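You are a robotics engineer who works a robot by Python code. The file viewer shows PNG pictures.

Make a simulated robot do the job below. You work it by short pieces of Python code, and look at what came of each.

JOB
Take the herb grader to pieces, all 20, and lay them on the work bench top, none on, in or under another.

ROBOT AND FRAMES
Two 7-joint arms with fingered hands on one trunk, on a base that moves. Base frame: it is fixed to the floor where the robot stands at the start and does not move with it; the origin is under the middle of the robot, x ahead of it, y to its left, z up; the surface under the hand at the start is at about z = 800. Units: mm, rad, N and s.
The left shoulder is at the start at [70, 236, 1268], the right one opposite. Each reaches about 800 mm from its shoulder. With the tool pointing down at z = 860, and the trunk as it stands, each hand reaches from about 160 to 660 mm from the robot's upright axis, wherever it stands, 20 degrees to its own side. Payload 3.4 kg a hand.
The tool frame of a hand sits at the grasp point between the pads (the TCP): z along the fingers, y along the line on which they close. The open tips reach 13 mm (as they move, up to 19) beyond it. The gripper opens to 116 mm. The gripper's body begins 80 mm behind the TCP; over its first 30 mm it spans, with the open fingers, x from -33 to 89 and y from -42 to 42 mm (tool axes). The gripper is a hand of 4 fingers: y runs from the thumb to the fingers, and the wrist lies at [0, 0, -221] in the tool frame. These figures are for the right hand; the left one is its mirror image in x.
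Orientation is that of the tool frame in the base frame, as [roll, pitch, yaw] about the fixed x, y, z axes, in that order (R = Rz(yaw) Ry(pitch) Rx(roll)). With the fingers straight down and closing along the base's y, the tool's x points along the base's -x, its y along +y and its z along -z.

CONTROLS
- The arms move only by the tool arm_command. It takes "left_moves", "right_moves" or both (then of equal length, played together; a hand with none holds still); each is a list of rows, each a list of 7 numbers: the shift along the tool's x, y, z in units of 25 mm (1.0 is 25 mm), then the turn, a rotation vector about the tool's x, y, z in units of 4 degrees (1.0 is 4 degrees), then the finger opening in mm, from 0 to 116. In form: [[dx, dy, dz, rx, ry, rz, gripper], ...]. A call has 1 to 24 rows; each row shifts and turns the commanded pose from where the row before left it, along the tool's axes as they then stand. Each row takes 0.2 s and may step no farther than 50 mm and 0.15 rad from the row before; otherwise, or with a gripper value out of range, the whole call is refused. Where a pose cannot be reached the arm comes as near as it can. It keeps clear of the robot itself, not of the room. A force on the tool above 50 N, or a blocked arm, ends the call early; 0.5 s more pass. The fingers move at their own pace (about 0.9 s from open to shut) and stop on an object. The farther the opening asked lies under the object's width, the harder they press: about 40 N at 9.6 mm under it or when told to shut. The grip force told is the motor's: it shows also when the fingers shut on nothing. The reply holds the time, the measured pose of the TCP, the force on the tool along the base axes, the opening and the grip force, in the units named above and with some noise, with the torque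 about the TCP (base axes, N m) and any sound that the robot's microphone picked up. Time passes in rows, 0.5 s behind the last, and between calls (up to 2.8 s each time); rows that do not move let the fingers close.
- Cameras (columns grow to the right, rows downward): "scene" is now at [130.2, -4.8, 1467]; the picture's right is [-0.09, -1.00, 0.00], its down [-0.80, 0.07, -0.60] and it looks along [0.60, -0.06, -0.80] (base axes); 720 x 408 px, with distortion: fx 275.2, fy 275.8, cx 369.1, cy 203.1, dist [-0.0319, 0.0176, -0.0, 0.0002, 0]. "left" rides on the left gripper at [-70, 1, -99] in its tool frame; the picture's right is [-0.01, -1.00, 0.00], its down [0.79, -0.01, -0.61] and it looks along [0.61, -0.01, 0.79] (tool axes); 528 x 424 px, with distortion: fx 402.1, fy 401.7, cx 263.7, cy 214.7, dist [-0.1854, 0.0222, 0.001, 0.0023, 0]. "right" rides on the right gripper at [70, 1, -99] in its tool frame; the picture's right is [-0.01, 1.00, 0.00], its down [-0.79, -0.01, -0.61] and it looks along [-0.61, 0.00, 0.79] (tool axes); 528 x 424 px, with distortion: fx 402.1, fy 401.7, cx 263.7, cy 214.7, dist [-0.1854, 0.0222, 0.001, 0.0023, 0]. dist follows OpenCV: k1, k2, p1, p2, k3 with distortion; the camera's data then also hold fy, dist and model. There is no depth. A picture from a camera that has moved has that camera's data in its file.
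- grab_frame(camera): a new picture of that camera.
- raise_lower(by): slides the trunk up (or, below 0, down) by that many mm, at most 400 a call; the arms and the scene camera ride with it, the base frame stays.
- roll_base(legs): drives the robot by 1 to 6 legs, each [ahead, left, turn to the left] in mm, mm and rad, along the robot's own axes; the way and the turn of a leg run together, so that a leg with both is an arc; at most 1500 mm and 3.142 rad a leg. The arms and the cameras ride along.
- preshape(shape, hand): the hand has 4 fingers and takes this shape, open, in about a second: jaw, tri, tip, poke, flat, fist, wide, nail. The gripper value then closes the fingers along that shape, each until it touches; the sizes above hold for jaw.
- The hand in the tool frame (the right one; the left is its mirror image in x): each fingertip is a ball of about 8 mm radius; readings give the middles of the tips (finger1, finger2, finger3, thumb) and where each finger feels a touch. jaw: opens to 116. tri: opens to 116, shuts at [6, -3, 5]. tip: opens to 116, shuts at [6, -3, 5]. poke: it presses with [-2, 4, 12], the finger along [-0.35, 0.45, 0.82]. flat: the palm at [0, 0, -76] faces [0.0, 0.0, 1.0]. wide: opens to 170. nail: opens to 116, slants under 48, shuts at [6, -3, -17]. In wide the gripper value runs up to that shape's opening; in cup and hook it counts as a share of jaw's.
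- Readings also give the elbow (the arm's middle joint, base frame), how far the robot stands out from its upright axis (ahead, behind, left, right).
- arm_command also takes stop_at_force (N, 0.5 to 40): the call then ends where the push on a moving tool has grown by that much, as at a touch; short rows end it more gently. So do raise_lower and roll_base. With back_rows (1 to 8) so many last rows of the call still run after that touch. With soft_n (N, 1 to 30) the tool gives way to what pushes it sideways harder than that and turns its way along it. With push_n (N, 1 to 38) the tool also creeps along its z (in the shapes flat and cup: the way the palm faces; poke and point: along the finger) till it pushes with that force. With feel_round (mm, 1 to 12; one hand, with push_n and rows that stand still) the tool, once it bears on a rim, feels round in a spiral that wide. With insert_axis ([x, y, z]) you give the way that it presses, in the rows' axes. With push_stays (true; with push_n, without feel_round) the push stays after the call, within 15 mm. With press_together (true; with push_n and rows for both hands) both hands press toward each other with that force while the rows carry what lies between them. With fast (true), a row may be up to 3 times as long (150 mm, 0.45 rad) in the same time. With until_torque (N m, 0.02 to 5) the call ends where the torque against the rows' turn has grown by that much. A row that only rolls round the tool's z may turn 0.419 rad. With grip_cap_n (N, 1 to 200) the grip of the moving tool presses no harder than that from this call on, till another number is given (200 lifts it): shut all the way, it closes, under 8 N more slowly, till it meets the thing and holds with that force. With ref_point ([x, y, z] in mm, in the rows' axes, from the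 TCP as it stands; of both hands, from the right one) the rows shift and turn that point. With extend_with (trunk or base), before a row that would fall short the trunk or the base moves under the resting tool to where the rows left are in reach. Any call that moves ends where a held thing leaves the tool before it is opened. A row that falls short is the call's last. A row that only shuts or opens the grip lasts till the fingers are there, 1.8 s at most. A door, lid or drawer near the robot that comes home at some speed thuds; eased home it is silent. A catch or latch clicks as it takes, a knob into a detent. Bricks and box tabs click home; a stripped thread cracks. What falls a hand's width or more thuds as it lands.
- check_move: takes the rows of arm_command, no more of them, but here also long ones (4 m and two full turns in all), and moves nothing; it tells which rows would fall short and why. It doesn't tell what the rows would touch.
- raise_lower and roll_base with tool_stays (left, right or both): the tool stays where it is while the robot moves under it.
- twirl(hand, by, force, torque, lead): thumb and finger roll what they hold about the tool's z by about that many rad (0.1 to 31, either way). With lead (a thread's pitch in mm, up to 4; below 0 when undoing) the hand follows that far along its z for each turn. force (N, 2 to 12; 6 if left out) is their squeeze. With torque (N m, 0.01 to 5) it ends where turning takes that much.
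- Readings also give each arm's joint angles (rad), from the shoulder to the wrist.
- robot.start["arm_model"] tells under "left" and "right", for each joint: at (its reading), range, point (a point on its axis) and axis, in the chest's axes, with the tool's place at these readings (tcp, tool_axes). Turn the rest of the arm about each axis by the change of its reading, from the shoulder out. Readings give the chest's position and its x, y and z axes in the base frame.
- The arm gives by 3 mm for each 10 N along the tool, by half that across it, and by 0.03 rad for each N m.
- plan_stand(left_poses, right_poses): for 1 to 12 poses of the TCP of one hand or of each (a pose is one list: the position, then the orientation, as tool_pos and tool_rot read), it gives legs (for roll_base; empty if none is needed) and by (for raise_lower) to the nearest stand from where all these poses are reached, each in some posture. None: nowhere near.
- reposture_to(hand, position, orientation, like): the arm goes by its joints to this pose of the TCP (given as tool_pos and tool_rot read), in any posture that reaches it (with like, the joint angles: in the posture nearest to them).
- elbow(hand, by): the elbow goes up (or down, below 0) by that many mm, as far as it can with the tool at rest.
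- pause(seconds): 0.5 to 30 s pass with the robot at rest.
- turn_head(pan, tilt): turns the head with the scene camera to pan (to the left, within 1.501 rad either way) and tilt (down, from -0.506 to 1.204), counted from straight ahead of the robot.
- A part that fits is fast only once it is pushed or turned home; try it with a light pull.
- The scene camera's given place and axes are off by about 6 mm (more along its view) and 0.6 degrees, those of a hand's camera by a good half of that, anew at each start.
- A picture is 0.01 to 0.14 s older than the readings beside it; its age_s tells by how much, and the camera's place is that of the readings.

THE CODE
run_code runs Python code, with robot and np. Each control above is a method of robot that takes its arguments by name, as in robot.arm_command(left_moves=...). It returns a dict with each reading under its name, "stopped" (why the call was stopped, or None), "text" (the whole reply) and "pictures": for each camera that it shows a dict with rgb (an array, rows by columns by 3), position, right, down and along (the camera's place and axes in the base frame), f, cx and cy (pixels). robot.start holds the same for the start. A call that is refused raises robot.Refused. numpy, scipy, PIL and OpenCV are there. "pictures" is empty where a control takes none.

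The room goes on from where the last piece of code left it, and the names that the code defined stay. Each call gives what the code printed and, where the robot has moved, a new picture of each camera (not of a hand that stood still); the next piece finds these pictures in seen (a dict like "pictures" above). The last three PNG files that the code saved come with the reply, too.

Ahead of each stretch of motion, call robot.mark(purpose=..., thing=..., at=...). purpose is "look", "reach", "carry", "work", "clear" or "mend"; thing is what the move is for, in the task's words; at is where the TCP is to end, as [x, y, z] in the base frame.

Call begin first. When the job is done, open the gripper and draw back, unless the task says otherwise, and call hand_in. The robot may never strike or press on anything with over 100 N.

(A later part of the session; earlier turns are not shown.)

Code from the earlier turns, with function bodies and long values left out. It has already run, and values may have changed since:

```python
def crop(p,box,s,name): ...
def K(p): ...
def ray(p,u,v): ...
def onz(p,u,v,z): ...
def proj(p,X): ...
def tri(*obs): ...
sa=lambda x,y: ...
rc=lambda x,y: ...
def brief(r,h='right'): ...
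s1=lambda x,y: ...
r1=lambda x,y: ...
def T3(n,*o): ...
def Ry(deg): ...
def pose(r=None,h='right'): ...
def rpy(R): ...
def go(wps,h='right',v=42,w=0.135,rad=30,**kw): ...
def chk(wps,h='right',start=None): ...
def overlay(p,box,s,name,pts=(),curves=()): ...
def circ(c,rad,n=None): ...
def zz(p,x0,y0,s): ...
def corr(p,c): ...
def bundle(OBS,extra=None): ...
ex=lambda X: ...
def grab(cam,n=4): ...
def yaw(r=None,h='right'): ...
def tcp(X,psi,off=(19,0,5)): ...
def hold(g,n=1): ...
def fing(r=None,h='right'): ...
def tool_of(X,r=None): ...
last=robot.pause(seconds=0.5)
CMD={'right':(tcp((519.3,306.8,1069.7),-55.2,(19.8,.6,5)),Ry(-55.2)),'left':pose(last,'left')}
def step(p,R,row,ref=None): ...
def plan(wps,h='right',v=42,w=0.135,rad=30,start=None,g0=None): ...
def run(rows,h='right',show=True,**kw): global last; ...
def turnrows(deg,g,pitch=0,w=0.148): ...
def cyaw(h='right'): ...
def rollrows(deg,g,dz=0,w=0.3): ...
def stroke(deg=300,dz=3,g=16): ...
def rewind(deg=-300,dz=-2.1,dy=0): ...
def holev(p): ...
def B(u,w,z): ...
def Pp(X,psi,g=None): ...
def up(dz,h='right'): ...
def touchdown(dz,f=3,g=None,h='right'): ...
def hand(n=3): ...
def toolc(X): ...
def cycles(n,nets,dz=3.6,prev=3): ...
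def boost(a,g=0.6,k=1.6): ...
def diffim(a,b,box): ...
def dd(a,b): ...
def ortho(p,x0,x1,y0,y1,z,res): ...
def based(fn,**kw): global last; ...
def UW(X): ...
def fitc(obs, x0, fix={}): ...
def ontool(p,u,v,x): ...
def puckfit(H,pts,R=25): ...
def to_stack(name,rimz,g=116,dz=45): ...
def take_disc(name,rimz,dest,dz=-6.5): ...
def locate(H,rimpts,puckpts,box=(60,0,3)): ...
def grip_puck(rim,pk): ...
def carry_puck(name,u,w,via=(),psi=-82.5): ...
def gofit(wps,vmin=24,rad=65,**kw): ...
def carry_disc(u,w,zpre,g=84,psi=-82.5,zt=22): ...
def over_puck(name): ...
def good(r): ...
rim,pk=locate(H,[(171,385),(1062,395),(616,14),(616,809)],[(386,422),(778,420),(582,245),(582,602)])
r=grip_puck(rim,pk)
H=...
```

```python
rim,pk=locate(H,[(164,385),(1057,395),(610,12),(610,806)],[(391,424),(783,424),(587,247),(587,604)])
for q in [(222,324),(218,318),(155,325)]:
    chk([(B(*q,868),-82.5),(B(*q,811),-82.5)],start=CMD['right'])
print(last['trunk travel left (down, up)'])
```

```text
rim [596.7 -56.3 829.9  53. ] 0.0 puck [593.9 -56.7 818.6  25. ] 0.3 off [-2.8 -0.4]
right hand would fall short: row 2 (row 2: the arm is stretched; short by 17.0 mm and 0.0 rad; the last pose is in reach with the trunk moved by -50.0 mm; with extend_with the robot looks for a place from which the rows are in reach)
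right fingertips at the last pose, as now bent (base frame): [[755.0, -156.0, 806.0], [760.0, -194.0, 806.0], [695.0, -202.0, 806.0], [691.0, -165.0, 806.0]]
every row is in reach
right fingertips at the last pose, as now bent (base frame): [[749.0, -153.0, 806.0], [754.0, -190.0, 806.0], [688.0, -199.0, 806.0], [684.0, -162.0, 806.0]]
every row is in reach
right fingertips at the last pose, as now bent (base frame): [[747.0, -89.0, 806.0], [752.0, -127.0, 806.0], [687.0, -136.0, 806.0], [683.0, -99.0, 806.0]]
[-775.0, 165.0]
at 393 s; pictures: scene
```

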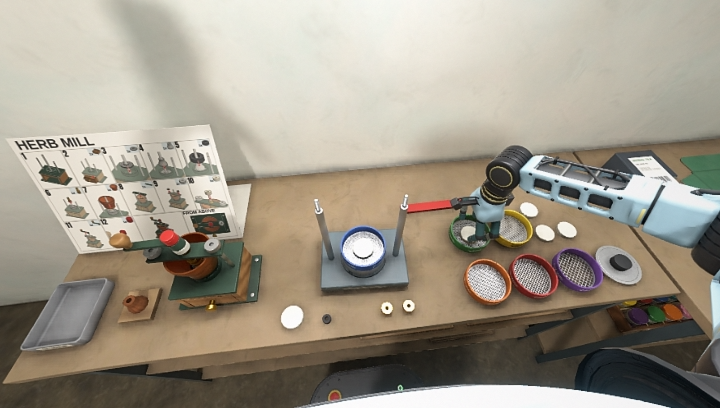

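```python
r=grip_puck(rim,pk)
if good(r) and carry_puck('puck of the 1.4 mm sieve',162,319):
    C=np.array([524.6,227.2])
    H=to_stack('1 mm sieve',889,dz=55)
    S=grab('scene');crop(S,(300,110,480,310),5,'b.png')
```

```text
t 394.0 stop None pos [593.  -57.3 829.6] err [-1.6 -0.7  0.7] yaw -82.4 F [0.2, 0.3, 0.3] gap 41.8 gf 0.2 elb [376.1, -225.5, 1183.1]
  >> ["right joints allow a turn about the tool's z of: [2.443, -3.665]"]
t 395.4 stop None pos [596.2 -58.2 824. ] err [ 0.  -1.8  0.6] yaw -82.4 F [-0.2, 0.1, 0.8] gap 38.8 gf 0.1 elb [375.1, -226.0, 1179.7]
  >> ["right joints allow a turn about the tool's z of: [2.443, -3.665]"]
  CMD reset; diff [ 0.9 -0.6 -0.6]
  >> ["right joints allow a turn about the tool's z of: [2.443, -3.665]"]
  CMD reset; diff [-0.9  0.6 -0.1]
t 398.5 stop None pos [596.2 -56.6 822.8] err [-0.9  0.6 -0.1] yaw -82.4 F [-0.7, 0.0, 3.4] gap 34.6 gf 11.8 elb [376.0, -226.1, 1178.1]
  >> ["right joints allow a turn about the tool's z of: [2.443, -3.665]"]
  tips [[19.1, 23.7, 3.8], [-20.0, 24.8, 4.6], [-19.9, -24.5, 3.3], [18.8, -23.4, 3.6]] touch [[16.3, 19.9, 6.2], [-16.1, 19.2, 3.8], [-16.3, -18.7, 4.1], [16.5, -19.0, 4.3]] M [-0.01, -0.03, 0.02] meanF [0.18, 0.29, 2.06]
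t 401.3 stop None pos [ 714.1 -119.7  818. ] err [ 1.8 -0.5 -2. ] yaw -82.5 F [0.5, 0.3, -0.3] gap 34.5 gf 11.7 elb [431.2, -146.9, 1160.2]
  >> ["right joints allow a turn about the tool's z of: [2.967, -2.967]"]
  CMD reset; diff [ 0.6 -0.1  9.6]
t 402.4 stop stopped in row 3 (right hand): the force on the tool changed by as much as was asked; the commanded pose now lies on the row's line, as far along as the tool got pos [ 713.2 -119.3  813.3] err [ 0.6 -0.1  9.6] yaw -82.5 F [0.7, -0.6, 0.1] gap 34.5 gf 11.6 elb [435.3, -143.3, 1155.5]
  >> ["right joints allow a turn about the tool's z of: [2.967, -2.967]", "stopped in row 3 (right hand): the force on the tool changed by as much as was asked; the commanded pose now lies on the row's line, as far along as the tool got"]
  tips [[19.4, 22.9, 4.2], [-19.3, 23.1, 4.0], [-19.1, -23.6, 3.7], [18.8, -23.4, 3.6]] touch [[15.4, 19.4, 3.8], [-15.6, 18.9, 4.4], [-16.2, -18.8, 4.0], [16.0, -19.5, 3.7]] M [-0.01, -0.03, -0.01] meanF None
  >> ["right joints allow a turn about the tool's z of: [2.967, -2.967]"]
t 409.4 stop None pos [525.2 227.1 943.1] err [ 0.6 -0.1 -0.9] yaw -42.0 F [0.1, 0.3, 1.3] gap 116.0 gf 0.0 elb [472.1, -72.4, 1196.0]
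  >> ["right joints allow a turn about the tool's z of: [2.618, -3.665]"]
at 409 s; pictures: scene, right, a.png, b.png
```

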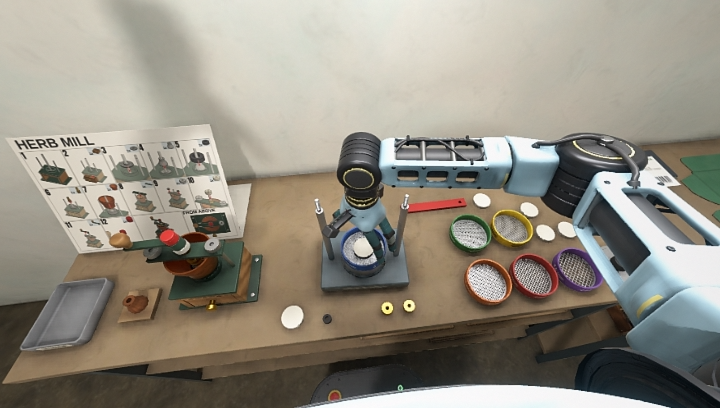

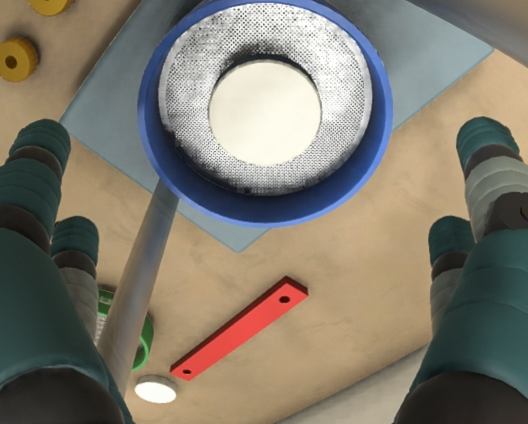

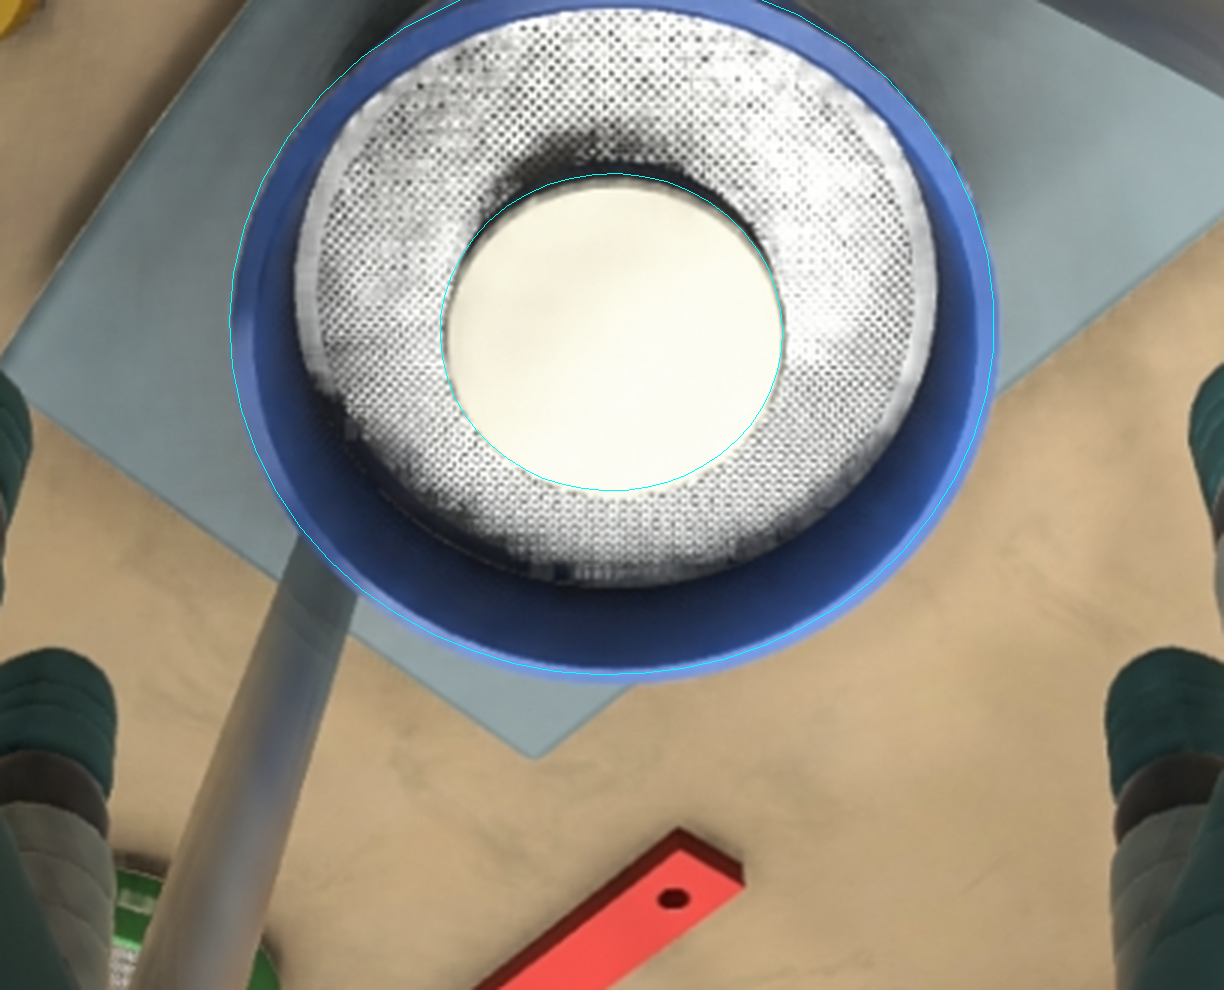

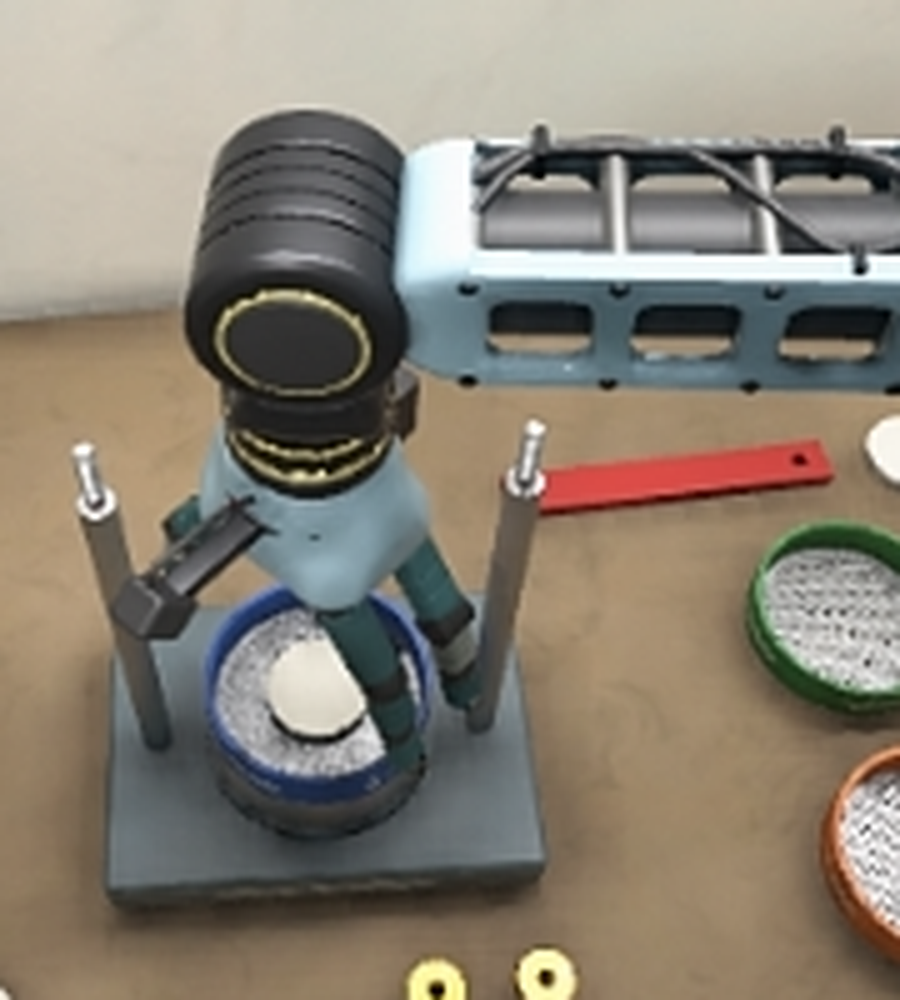

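```python
robot.mark(purpose='reach',thing='1 mm sieve',at=[*C,883])
last=robot.elbow(hand='right',by=80);brief(last);print(last['right_elbow'])
def clear_rod(r=None):
    r=r or last;p,R=pose(r);W=p-R[:,2]*221;E=np.array(r['right_elbow']);d=(E-W)/np.linalg.norm(E-W);q=np.array([530,147.3,1074])-W
    print('rod tip to forearm axis',round(float(np.linalg.norm(q-d*(q@d))),1))
clear_rod()
C=np.array([525.4,226.9])
r=go([((*C,915),-42,116)],v=20);clear_rod()
```

```text
t 410.6 stop None pos [525.3, 226.8, 943.2] rot [-3.139, -0.001, 2.408] F [0.4, 0.6, 0.1] gap 116.0 gf 0.1
[482.9, -58.7, 1272.1]
rod tip to forearm axis 113.0
t 411.6 stop None pos [524.8 226.5 915.5] err [-0.6 -0.4  0.5] yaw -42.0 F [0.7, -0.8, 0.8] gap 116.0 gf 0.0 elb [481.5, -54.0, 1253.1]
  >> ["right joints allow a turn about the tool's z of: [2.269, -3.665]"]
rod tip to forearm axis 89.0
at 412 s; pictures: scene, right
```

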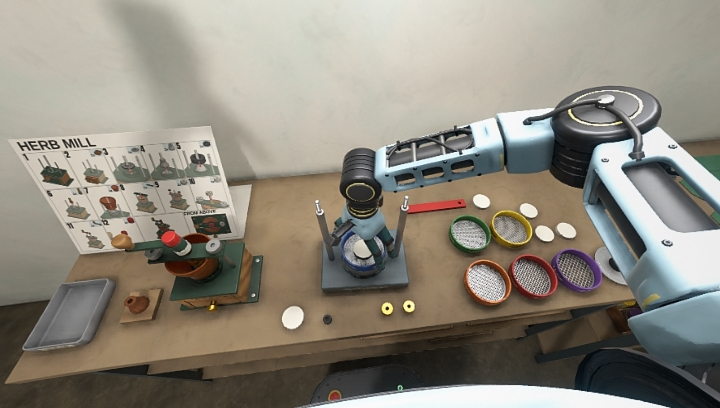

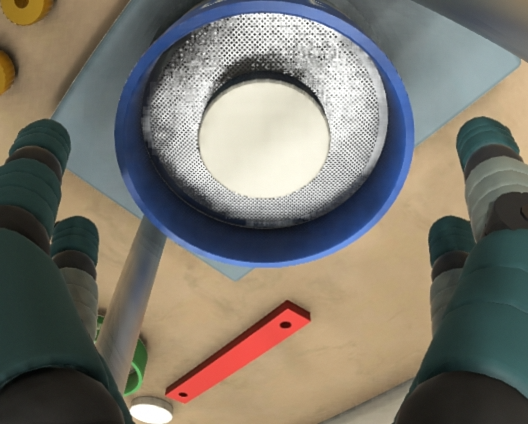

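```python
if take_disc('1 mm sieve',889.5,B(-34,78,825)):
    if carry_disc(-34,78,836):
        H=over_puck('puck in the 1 mm sieve')
        S=grab('scene',6);crop(S,(300,180,430,310),8,'b.png')
```

```text
t 412.5 stop None pos [524.8 226.  881.6] err [-0.6 -0.9 -1.4] yaw -42.0 F [-1.6, -0.2, 0.1] gap 116.0 gf 0.1 elb [485.0, -46.7, 1240.0]
  >> ["right joints allow a turn about the tool's z of: [2.269, -3.665]"]
t 414.1 stop None pos [525. 226. 882.] err [-0.3 -0.8 -0.8] yaw -42.0 F [-0.6, -0.7, 0.8] gap 97.6 gf 16.2 elb [485.0, -46.7, 1240.0]
  >> ["right joints allow a turn about the tool's z of: [2.269, -3.665]"]
  tips [[19.3, 55.3, 5.8], [-18.8, 54.5, 6.5], [-19.5, -54.4, 6.7], [18.7, -53.7, 5.3]] touch [[16.3, 49.9, 0.3], [-15.9, 48.7, 0.6], [-15.9, -48.8, -0.9], [15.8, -48.6, -0.7]] M [0.01, -0.07, 0.03] meanF [0.26, 0.33, 0.6]
t 415.3 stop None pos [525.1 226.4 896.3] err [-0.2 -0.3 -0.4] yaw -42.0 F [-0.3, 0.0, -1.8] gap 97.9 gf 16.2 elb [479.8, -46.9, 1245.4]
  >> ["right joints allow a turn about the tool's z of: [2.269, -3.665]"]
t 421.5 stop None pos [447.8  45.3 836.5] err [-0.1  1.4  0.5] yaw -82.4 F [-0.2, 0.3, -0.5] gap 98.8 gf 15.5 elb [407.8, -211.1, 1220.8]
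  >> ["right joints allow a turn about the tool's z of: [1.745, -4.538]"]
  CMD reset; diff [-1.  -1.1  9.7]
t 423.2 stop stopped in row 6 (right hand): the force on the tool changed by as much as was asked; the commanded pose now lies on the row's line, as far along as the tool got pos [446.9  43.  823.8] err [-1.  -1.1  9.7] yaw -82.3 F [0.2, -1.1, -0.8] gap 99.2 gf 15.7 elb [409.8, -202.9, 1220.3]
  >> ["right joints allow a turn about the tool's z of: [1.745, -4.538]", "stopped in row 6 (right hand): the force on the tool changed by as much as was asked; the commanded pose now lies on the row's line, as far along as the tool got"]
  tips [[19.3, 55.3, 5.8], [-18.8, 54.5, 6.5], [-19.5, -54.4, 6.7], [17.7, -54.6, 6.0]] touch [[16.1, 50.4, -0.1], [-15.6, 49.1, -1.4], [-15.8, -49.2, -0.2], [15.8, -49.6, -0.1]] M [-0.01, -0.01, 0.01] meanF None
t 425.8 stop None pos [446.3  43.1 855.6] err [-0.6  0.1 -0.7] yaw -82.3 F [-0.6, -0.5, 0.1] gap 47.0 gf 2.1 elb [405.2, -217.8, 1233.2]
  >> ["right joints allow a turn about the tool's z of: [1.745, -4.538]"]
at 426 s; pictures: scene, right, a.png, b.png
```

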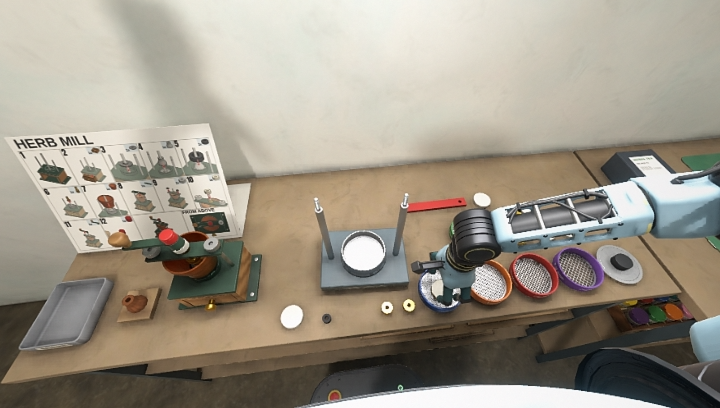

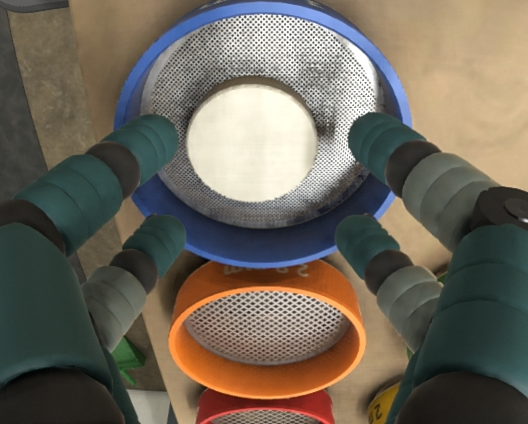

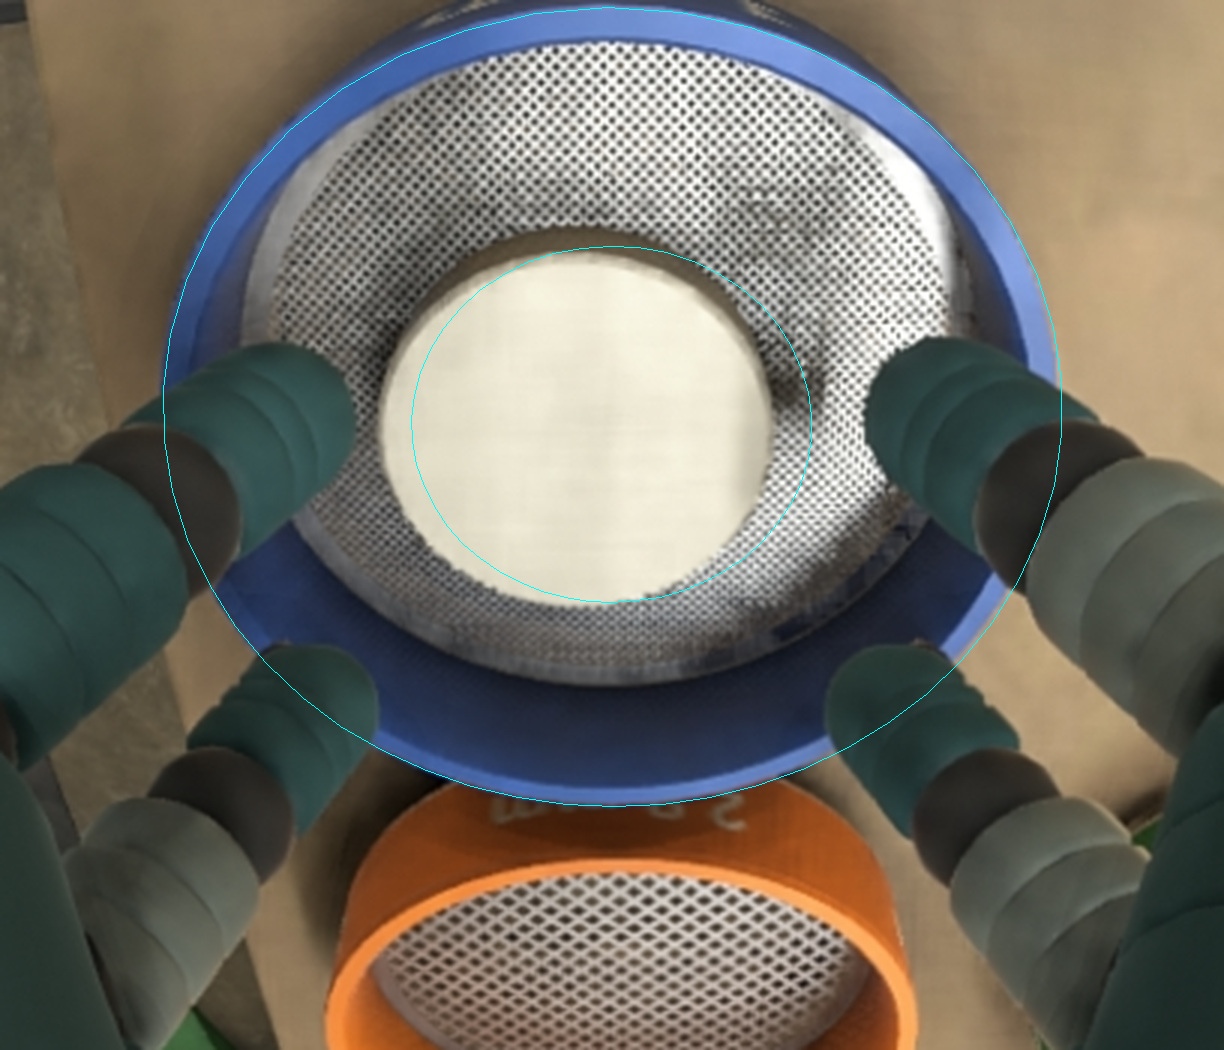

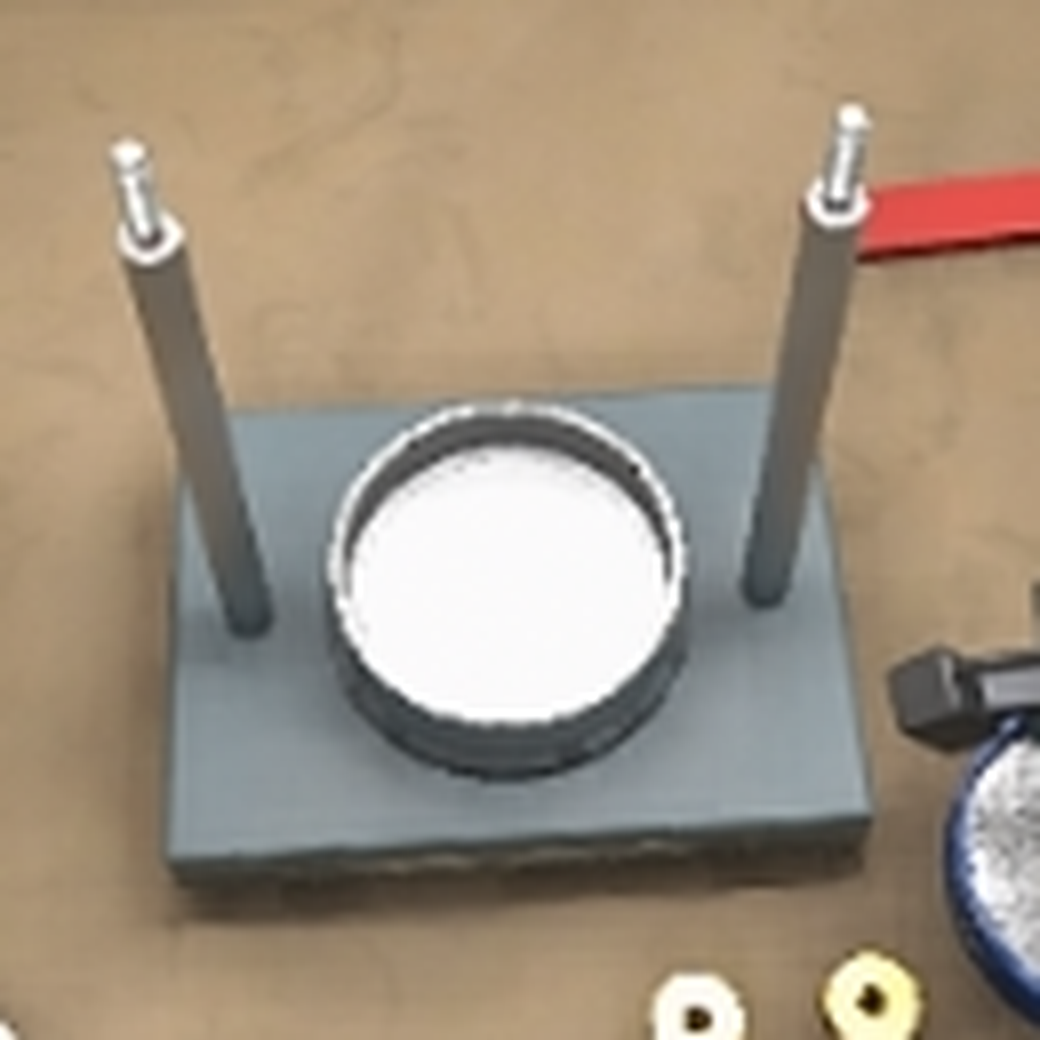

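```python
rim,pk=locate(H,[(163,390),(1058,395),(610,6),(610,803)],[(379,428),(773,428),(576,252),(576,607)])
r=grip_puck(rim,pk)
if good(r) and carry_puck('puck of the 1 mm sieve',-237,50,via=[(B(-115,52,868),-82.5,20)]):
    robot.mark(purpose='reach',thing='pan',at=[*C,857])
    r=go([(up(80),None,60),(B(-225,60,1125),-55,116),((*C,1125),-42,116),((*C,935),-42,116)],rad=45)
    clear_rod()
    H=hand();overlay(H,(60,0,468,330),3,'a.png',[],[circ((*C,863),53),circ((*C,841),50)])
```

```text
rim [446.5  43.  830.8  53. ] 0.1 puck [442.5  41.3 819.5  25. ] 0.2 off [-4.1 -1.7]
t 427.1 stop None pos [444.3  41.9 830.1] err [0.7 0.1 0.3] yaw -82.3 F [0.0, 0.1, 0.0] gap 43.9 gf 0.0 elb [405.9, -208.1, 1218.7]
  >> ["right joints allow a turn about the tool's z of: [1.745, -4.538]"]
t 429.0 stop None pos [447.5  42.5 823.8] err [ 1.7 -0.2 -0.5] yaw -82.4 F [-0.3, 0.4, -0.4] gap 40.1 gf 0.1 elb [410.5, -210.7, 1216.7]
  >> ["right joints allow a turn about the tool's z of: [1.745, -4.538]"]
  CMD reset; diff [ 0.6  0.5 -1.7]
  >> ["right joints allow a turn about the tool's z of: [1.745, -4.538]"]
  CMD reset; diff [-0.3 -0.2 -0.4]
t 432.8 stop None pos [446.4  43.  822.1] err [-0.3 -0.2 -0.4] yaw -82.4 F [-0.1, -0.6, 3.0] gap 35.2 gf 12.4 elb [409.4, -206.1, 1218.0]
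  >> ["right joints allow a turn about the tool's z of: [1.745, -4.538]"]
  tips [[19.9, 22.7, 4.0], [-19.2, 23.4, 3.7], [-19.8, -24.3, 4.3], [19.3, -24.9, 3.0]] touch [[16.3, 20.1, 4.8], [-16.5, 17.9, 4.0], [-16.1, -19.3, 6.0], [16.2, -20.6, 4.8]] M [-0.11, 0.02, 0.0] meanF [-0.19, -0.19, 2.95]
t 436.3 stop None pos [394.4 241.7 820.1] err [0.6 0.2 0.1] yaw -82.5 F [0.7, -0.4, -0.4] gap 34.7 gf 12.6 elb [463.8, -31.3, 1161.1]
  >> ["right joints allow a turn about the tool's z of: [2.269, -4.887]"]
  CMD reset; diff [0.4 1.2 9.1]
t 437.5 stop stopped in row 4 (right hand): the force on the tool changed by as much as was asked; the commanded pose now lies on the row's line, as far along as the tool got pos [394.3 242.7 813.1] err [0.4 1.2 9.1] yaw -82.5 F [-1.3, -0.2, 2.1] gap 34.7 gf 11.4 elb [464.5, -29.7, 1159.2]
  >> ["right joints allow a turn about the tool's z of: [2.269, -4.887]", "stopped in row 4 (right hand): the force on the tool changed by as much as was asked; the commanded pose now lies on the row's line, as far along as the tool got"]
  tips [[19.9, 22.7, 4.0], [-19.2, 23.4, 3.7], [-19.8, -24.4, 3.9], [19.3, -25.2, 3.9]] touch [[15.8, 19.3, 3.6], [-16.8, 18.4, 4.6], [-15.3, -20.5, 5.5], [15.9, -20.3, 4.1]] M [-0.05, 0.0, 0.01] meanF None
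  >> ["right joints allow a turn about the tool's z of: [2.269, -4.887]"]
t 443.0 stop None pos [526.6 226.4 935.6] err [ 1.2 -0.5  0.6] yaw -42.2 F [0.5, 0.5, 0.2] gap 115.9 gf 0.1 elb [474.3, -71.7, 1215.9]
  >> ["right joints allow a turn about the tool's z of: [2.618, -3.665]"]
rod tip to forearm axis 97.3
at 443 s; pictures: scene, right, b.png, a.png
```

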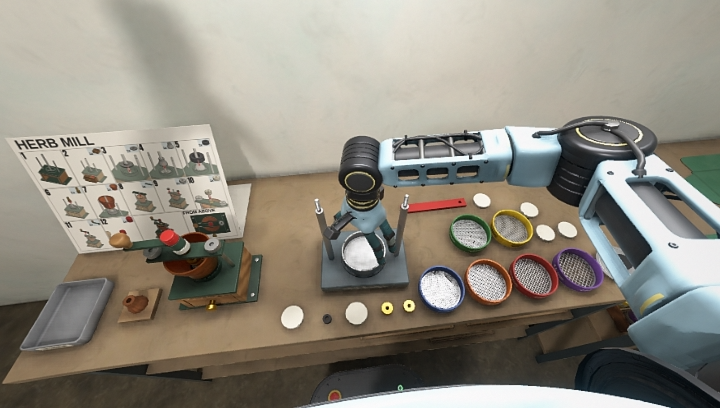

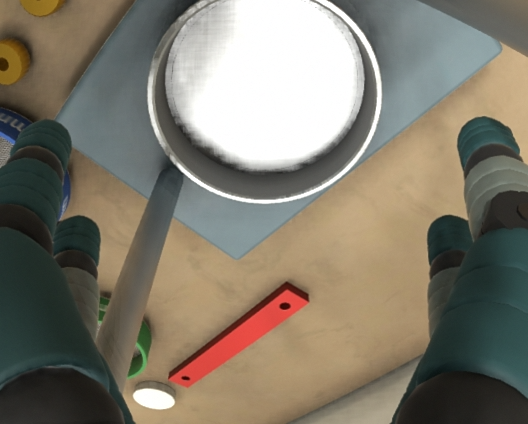

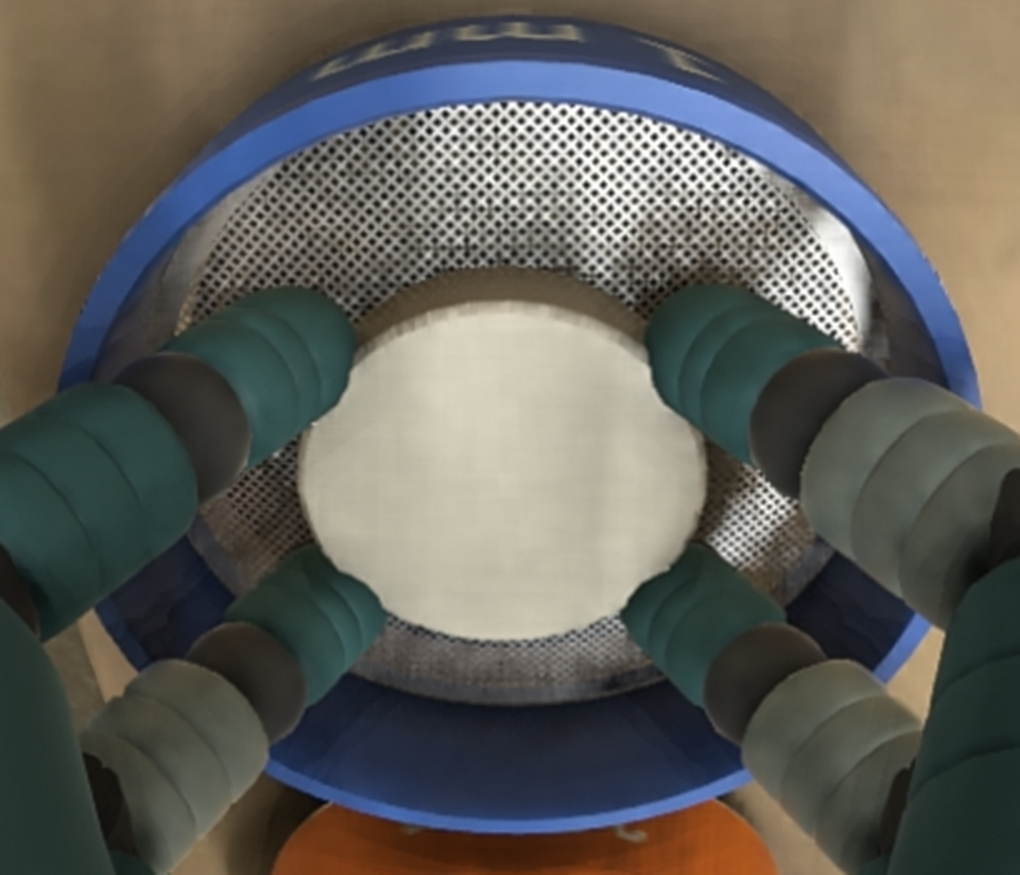

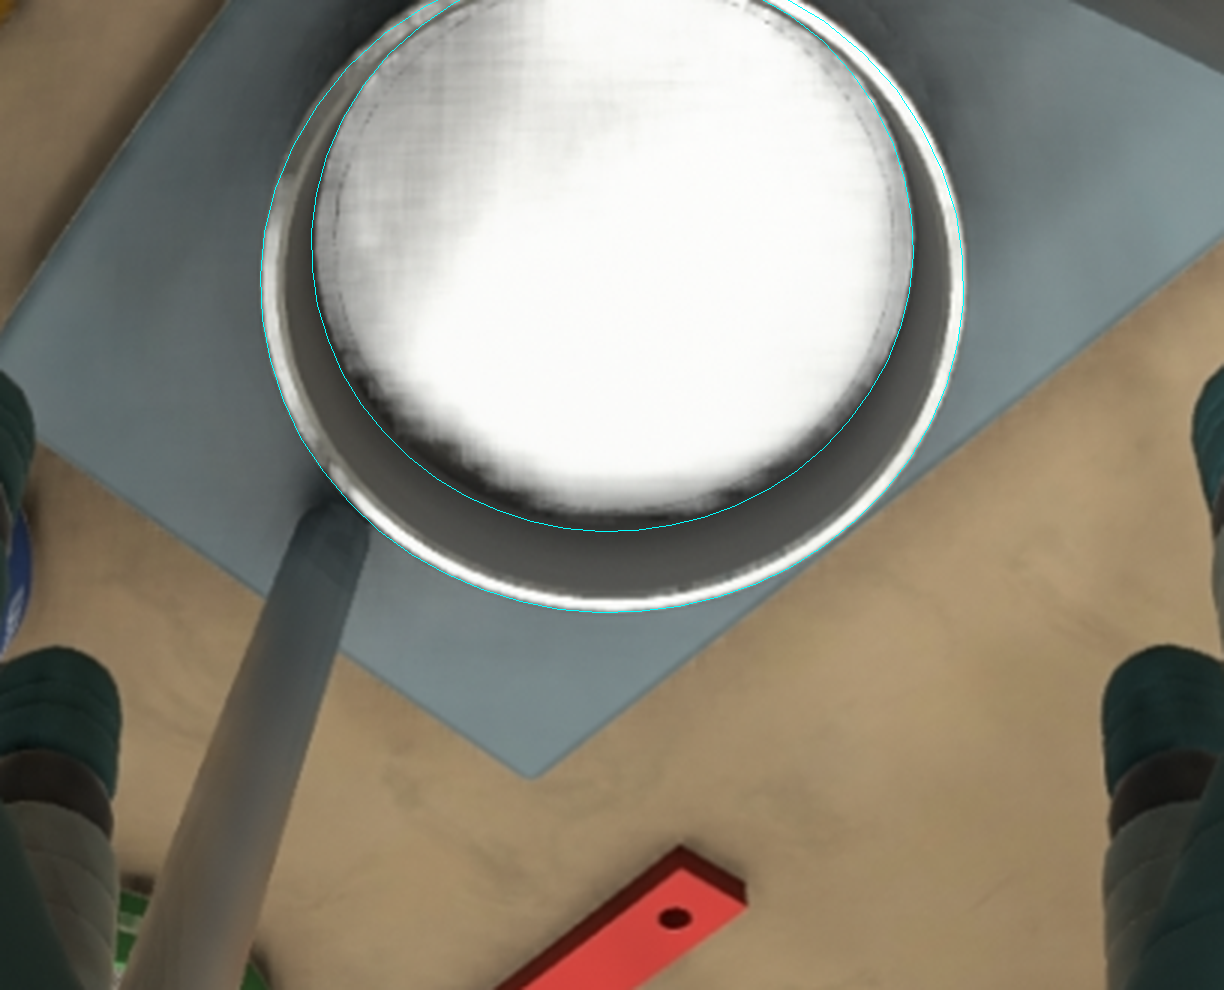

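```python
last=robot.elbow(hand='right',by=100);print(last['right_elbow']);clear_rod()
C=np.array([525.3,226.9])
r=go([((*C,885),-42,116)],v=20);clear_rod()
r=go([((*C,857.5),-42,116)],v=12,stop_at_force=6);clear_rod()
if not r['stopped']:
    r=run(hold(84,4),grip_cap_n=16);fing()
    robot.mark(purpose='carry',thing='pan',at=B(-29,212,825).tolist())
    r=go([(up(30),None,84)],v=6,stop_at_force=10);fing()
S=grab('scene',6);crop(S,(300,160,450,310),7,'b.png')
```

```text
[480.1, -33.8, 1314.0]
rod tip to forearm axis 112.0
t 445.7 stop None pos [526.  226.3 886.1] err [ 0.7 -0.6  1.1] yaw -42.2 F [0.7, 0.1, 0.3] gap 115.9 gf 0.1 elb [484.2, -19.1, 1284.7]
  >> ["right joints allow a turn about the tool's z of: [2.443, -3.665]"]
rod tip to forearm axis 73.5
t 447.8 stop None pos [525.8 226.  857.4] err [ 0.5 -0.9 -0.1] yaw -42.2 F [0.5, -0.4, -0.1] gap 115.9 gf 0.0 elb [482.0, -15.9, 1258.8]
  >> ["right joints allow a turn about the tool's z of: [2.269, -3.665]"]
rod tip to forearm axis 51.8
t 449.4 stop None pos [525.8 225.9 857.7] err [ 0.4 -0.9  0.2] yaw -42.2 F [0.0, 0.2, 1.3] gap 99.2 gf 15.6 elb [482.0, -15.9, 1258.8]
  >> ["right joints allow a turn about the tool's z of: [2.269, -3.665]"]
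  tips [[18.5, 54.9, 6.0], [-18.7, 53.7, 5.6], [-19.1, -53.9, 6.3], [19.1, -54.4, 5.6]] touch [[16.0, 50.3, -0.4], [-16.2, 48.4, -0.8], [-16.6, -49.6, -0.9], [15.2, -49.6, -1.1]] M [0.0, -0.05, 0.0] meanF [0.12, -0.03, 0.49]
t 451.1 stop None pos [524.6 226.5 887.1] err [-0.8 -0.1 -0.4] yaw -42.2 F [0.3, -0.3, -1.7] gap 99.5 gf 16.4 elb [484.8, -30.1, 1272.5]
  >> ["right joints allow a turn about the tool's z of: [2.269, -3.665]"]
  tips [[18.5, 54.9, 6.0], [-18.7, 53.7, 5.6], [-19.1, -53.9, 6.3], [19.1, -54.4, 5.6]] touch [[16.0, 50.5, 0.1], [-15.9, 48.8, -0.7], [-15.7, -49.5, -1.3], [16.2, -48.7, -1.2]] M [0.01, 0.02, 0.01] meanF None
at 451 s; pictures: scene, right, b.png
```

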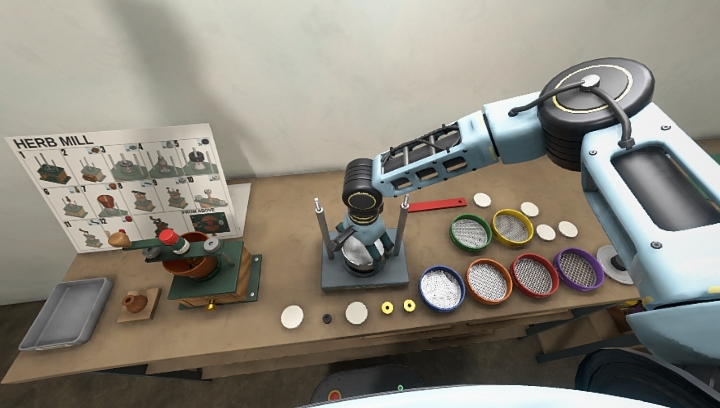

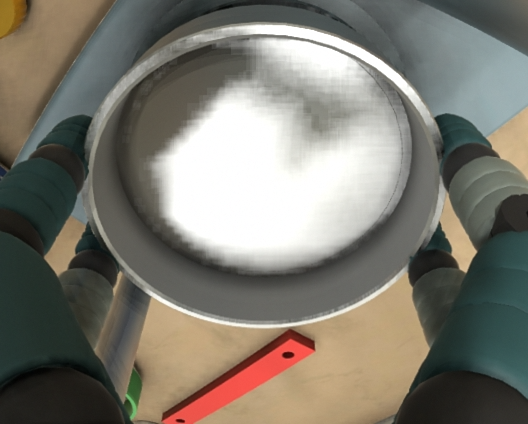

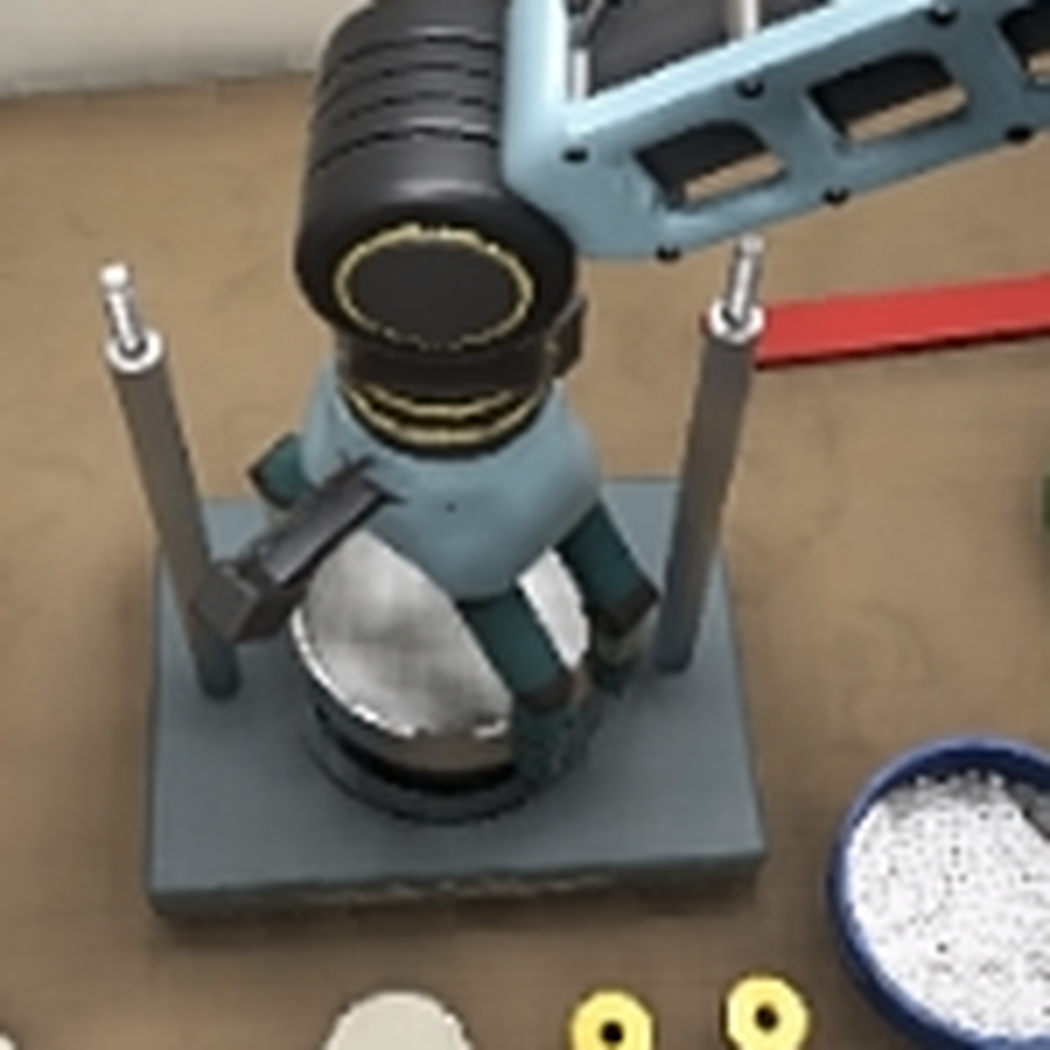

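```python
ok=carry_disc(-29,213,842,psi=-90,zt=28)
S=grab('scene',8);crop(S,(310,205,420,305),10,'b.png')
```

```text
t 456.5 stop None pos [582.   54.3 842.5] err [-0.4 -2.1  0.5] yaw -89.9 F [-0.9, -0.7, -1.1] gap 100.5 gf 15.9 elb [449.8, -151.8, 1245.5]
  >> ["right joints allow a turn about the tool's z of: [1.92, -4.014]"]
  CMD reset; diff [-1.2 -0.9 10.5]
t 458.3 stop stopped in row 7 (right hand): the force on the tool changed by as much as was asked; the commanded pose now lies on the row's line, as far along as the tool got pos [581.2  55.2 824.6] err [-1.2 -0.9 10.5] yaw -89.9 F [-0.1, 1.2, -1.0] gap 99.8 gf 15.6 elb [451.2, -147.4, 1234.4]
  >> ["right joints allow a turn about the tool's z of: [1.92, -4.014]", "stopped in row 7 (right hand): the force on the tool changed by as much as was asked; the commanded pose now lies on the row's line, as far along as the tool got"]
  tips [[18.5, 54.9, 6.0], [-18.7, 53.7, 5.6], [-19.7, -52.9, 5.5], [17.7, -54.1, 6.4]] touch [[15.9, 50.7, -0.7], [-15.3, 48.9, -1.8], [-16.3, -49.2, -1.0], [15.0, -49.3, 0.3]] M [0.0, 0.0, 0.03] meanF None
at 458 s; pictures: scene, right, b.png
```

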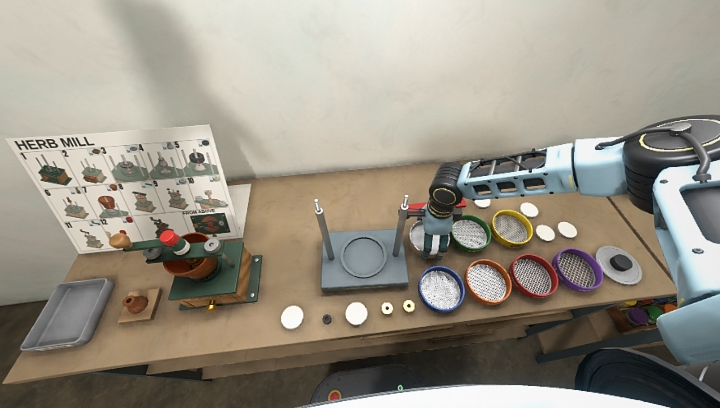

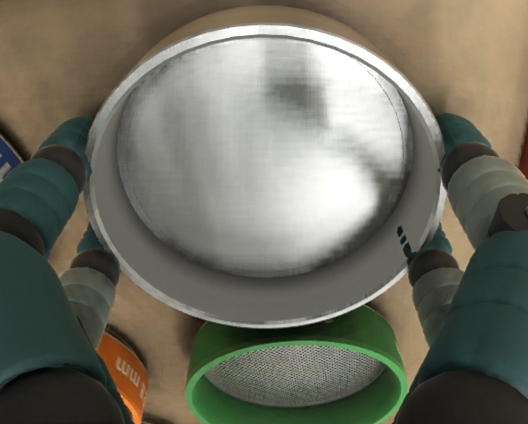

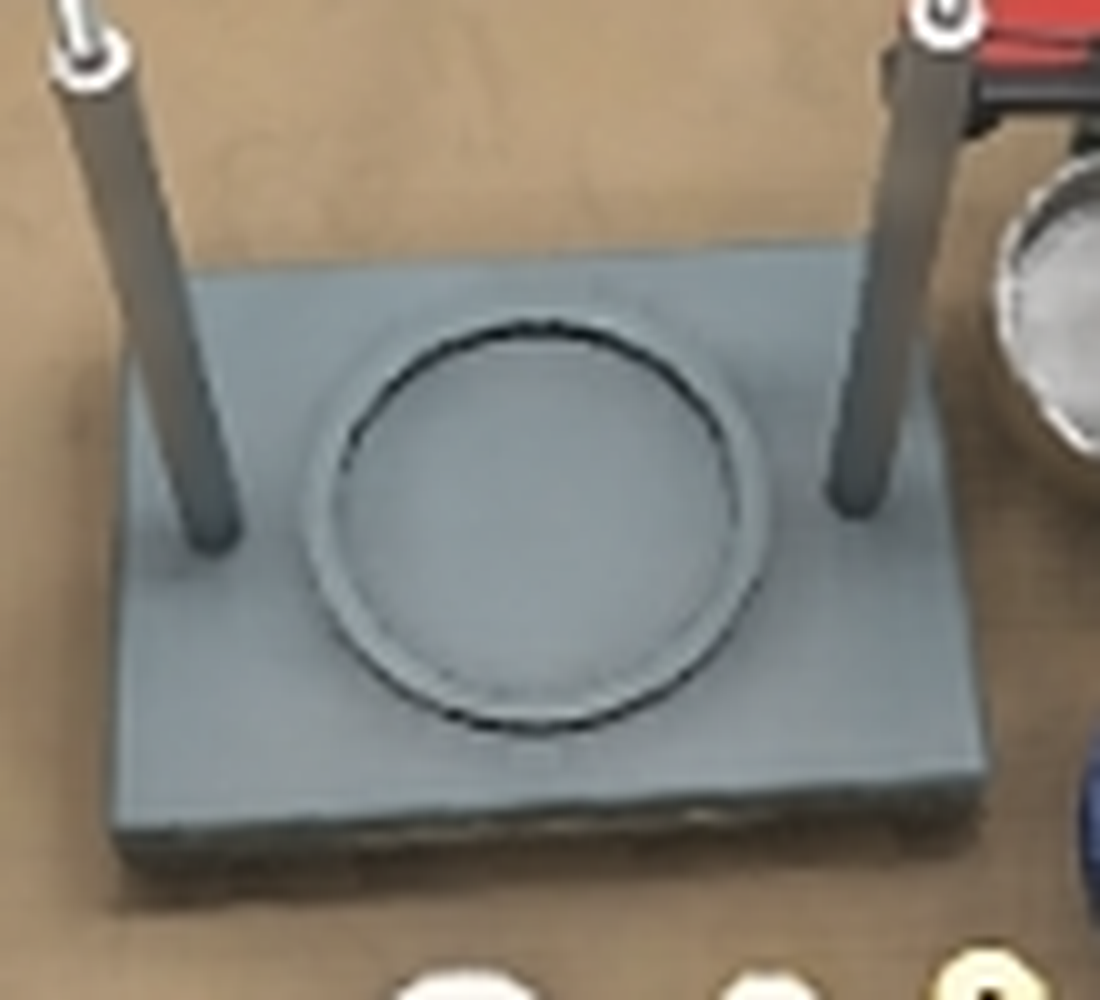

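```python
robot.mark(purpose='clear',thing='pan',at=B(60,60,1100).tolist())
r=run(hold(113,2),show=False)
r=go([(up(110),None,113),(B(80,100,1050),-60,80),(B(120,0,1100),-10,44)],rad=70)
Sb=grab('scene',8);Hb=hand(5);Lb=grab('left',5)
crop(Sb,(0,100,720,408),2.5,'a.png')
```

```text
>> ["right joints allow a turn about the tool's z of: [1.92, -4.014]"]
  CMD reset; diff [ 39.9  19.8 -20.5]
t 463.4 stop None pos [ 430.5  -99.2 1079.5] err [ 39.9  19.8 -20.5] yaw -30.0 F [-0.2, 0.3, 0.1] gap 55.6 gf 0.0 elb [212.4, -297.4, 1230.7]
  >> ['right hand out of reach, approached as far as the arm can: row 12 (row 12: joint 4 at its end (1 is at the shoulder); short by 9.0 mm and 0.052 rad)', "right joints allow a turn about the tool's z of: [3.142, -2.793]"]
at 463 s; pictures: scene, right, a.png
```

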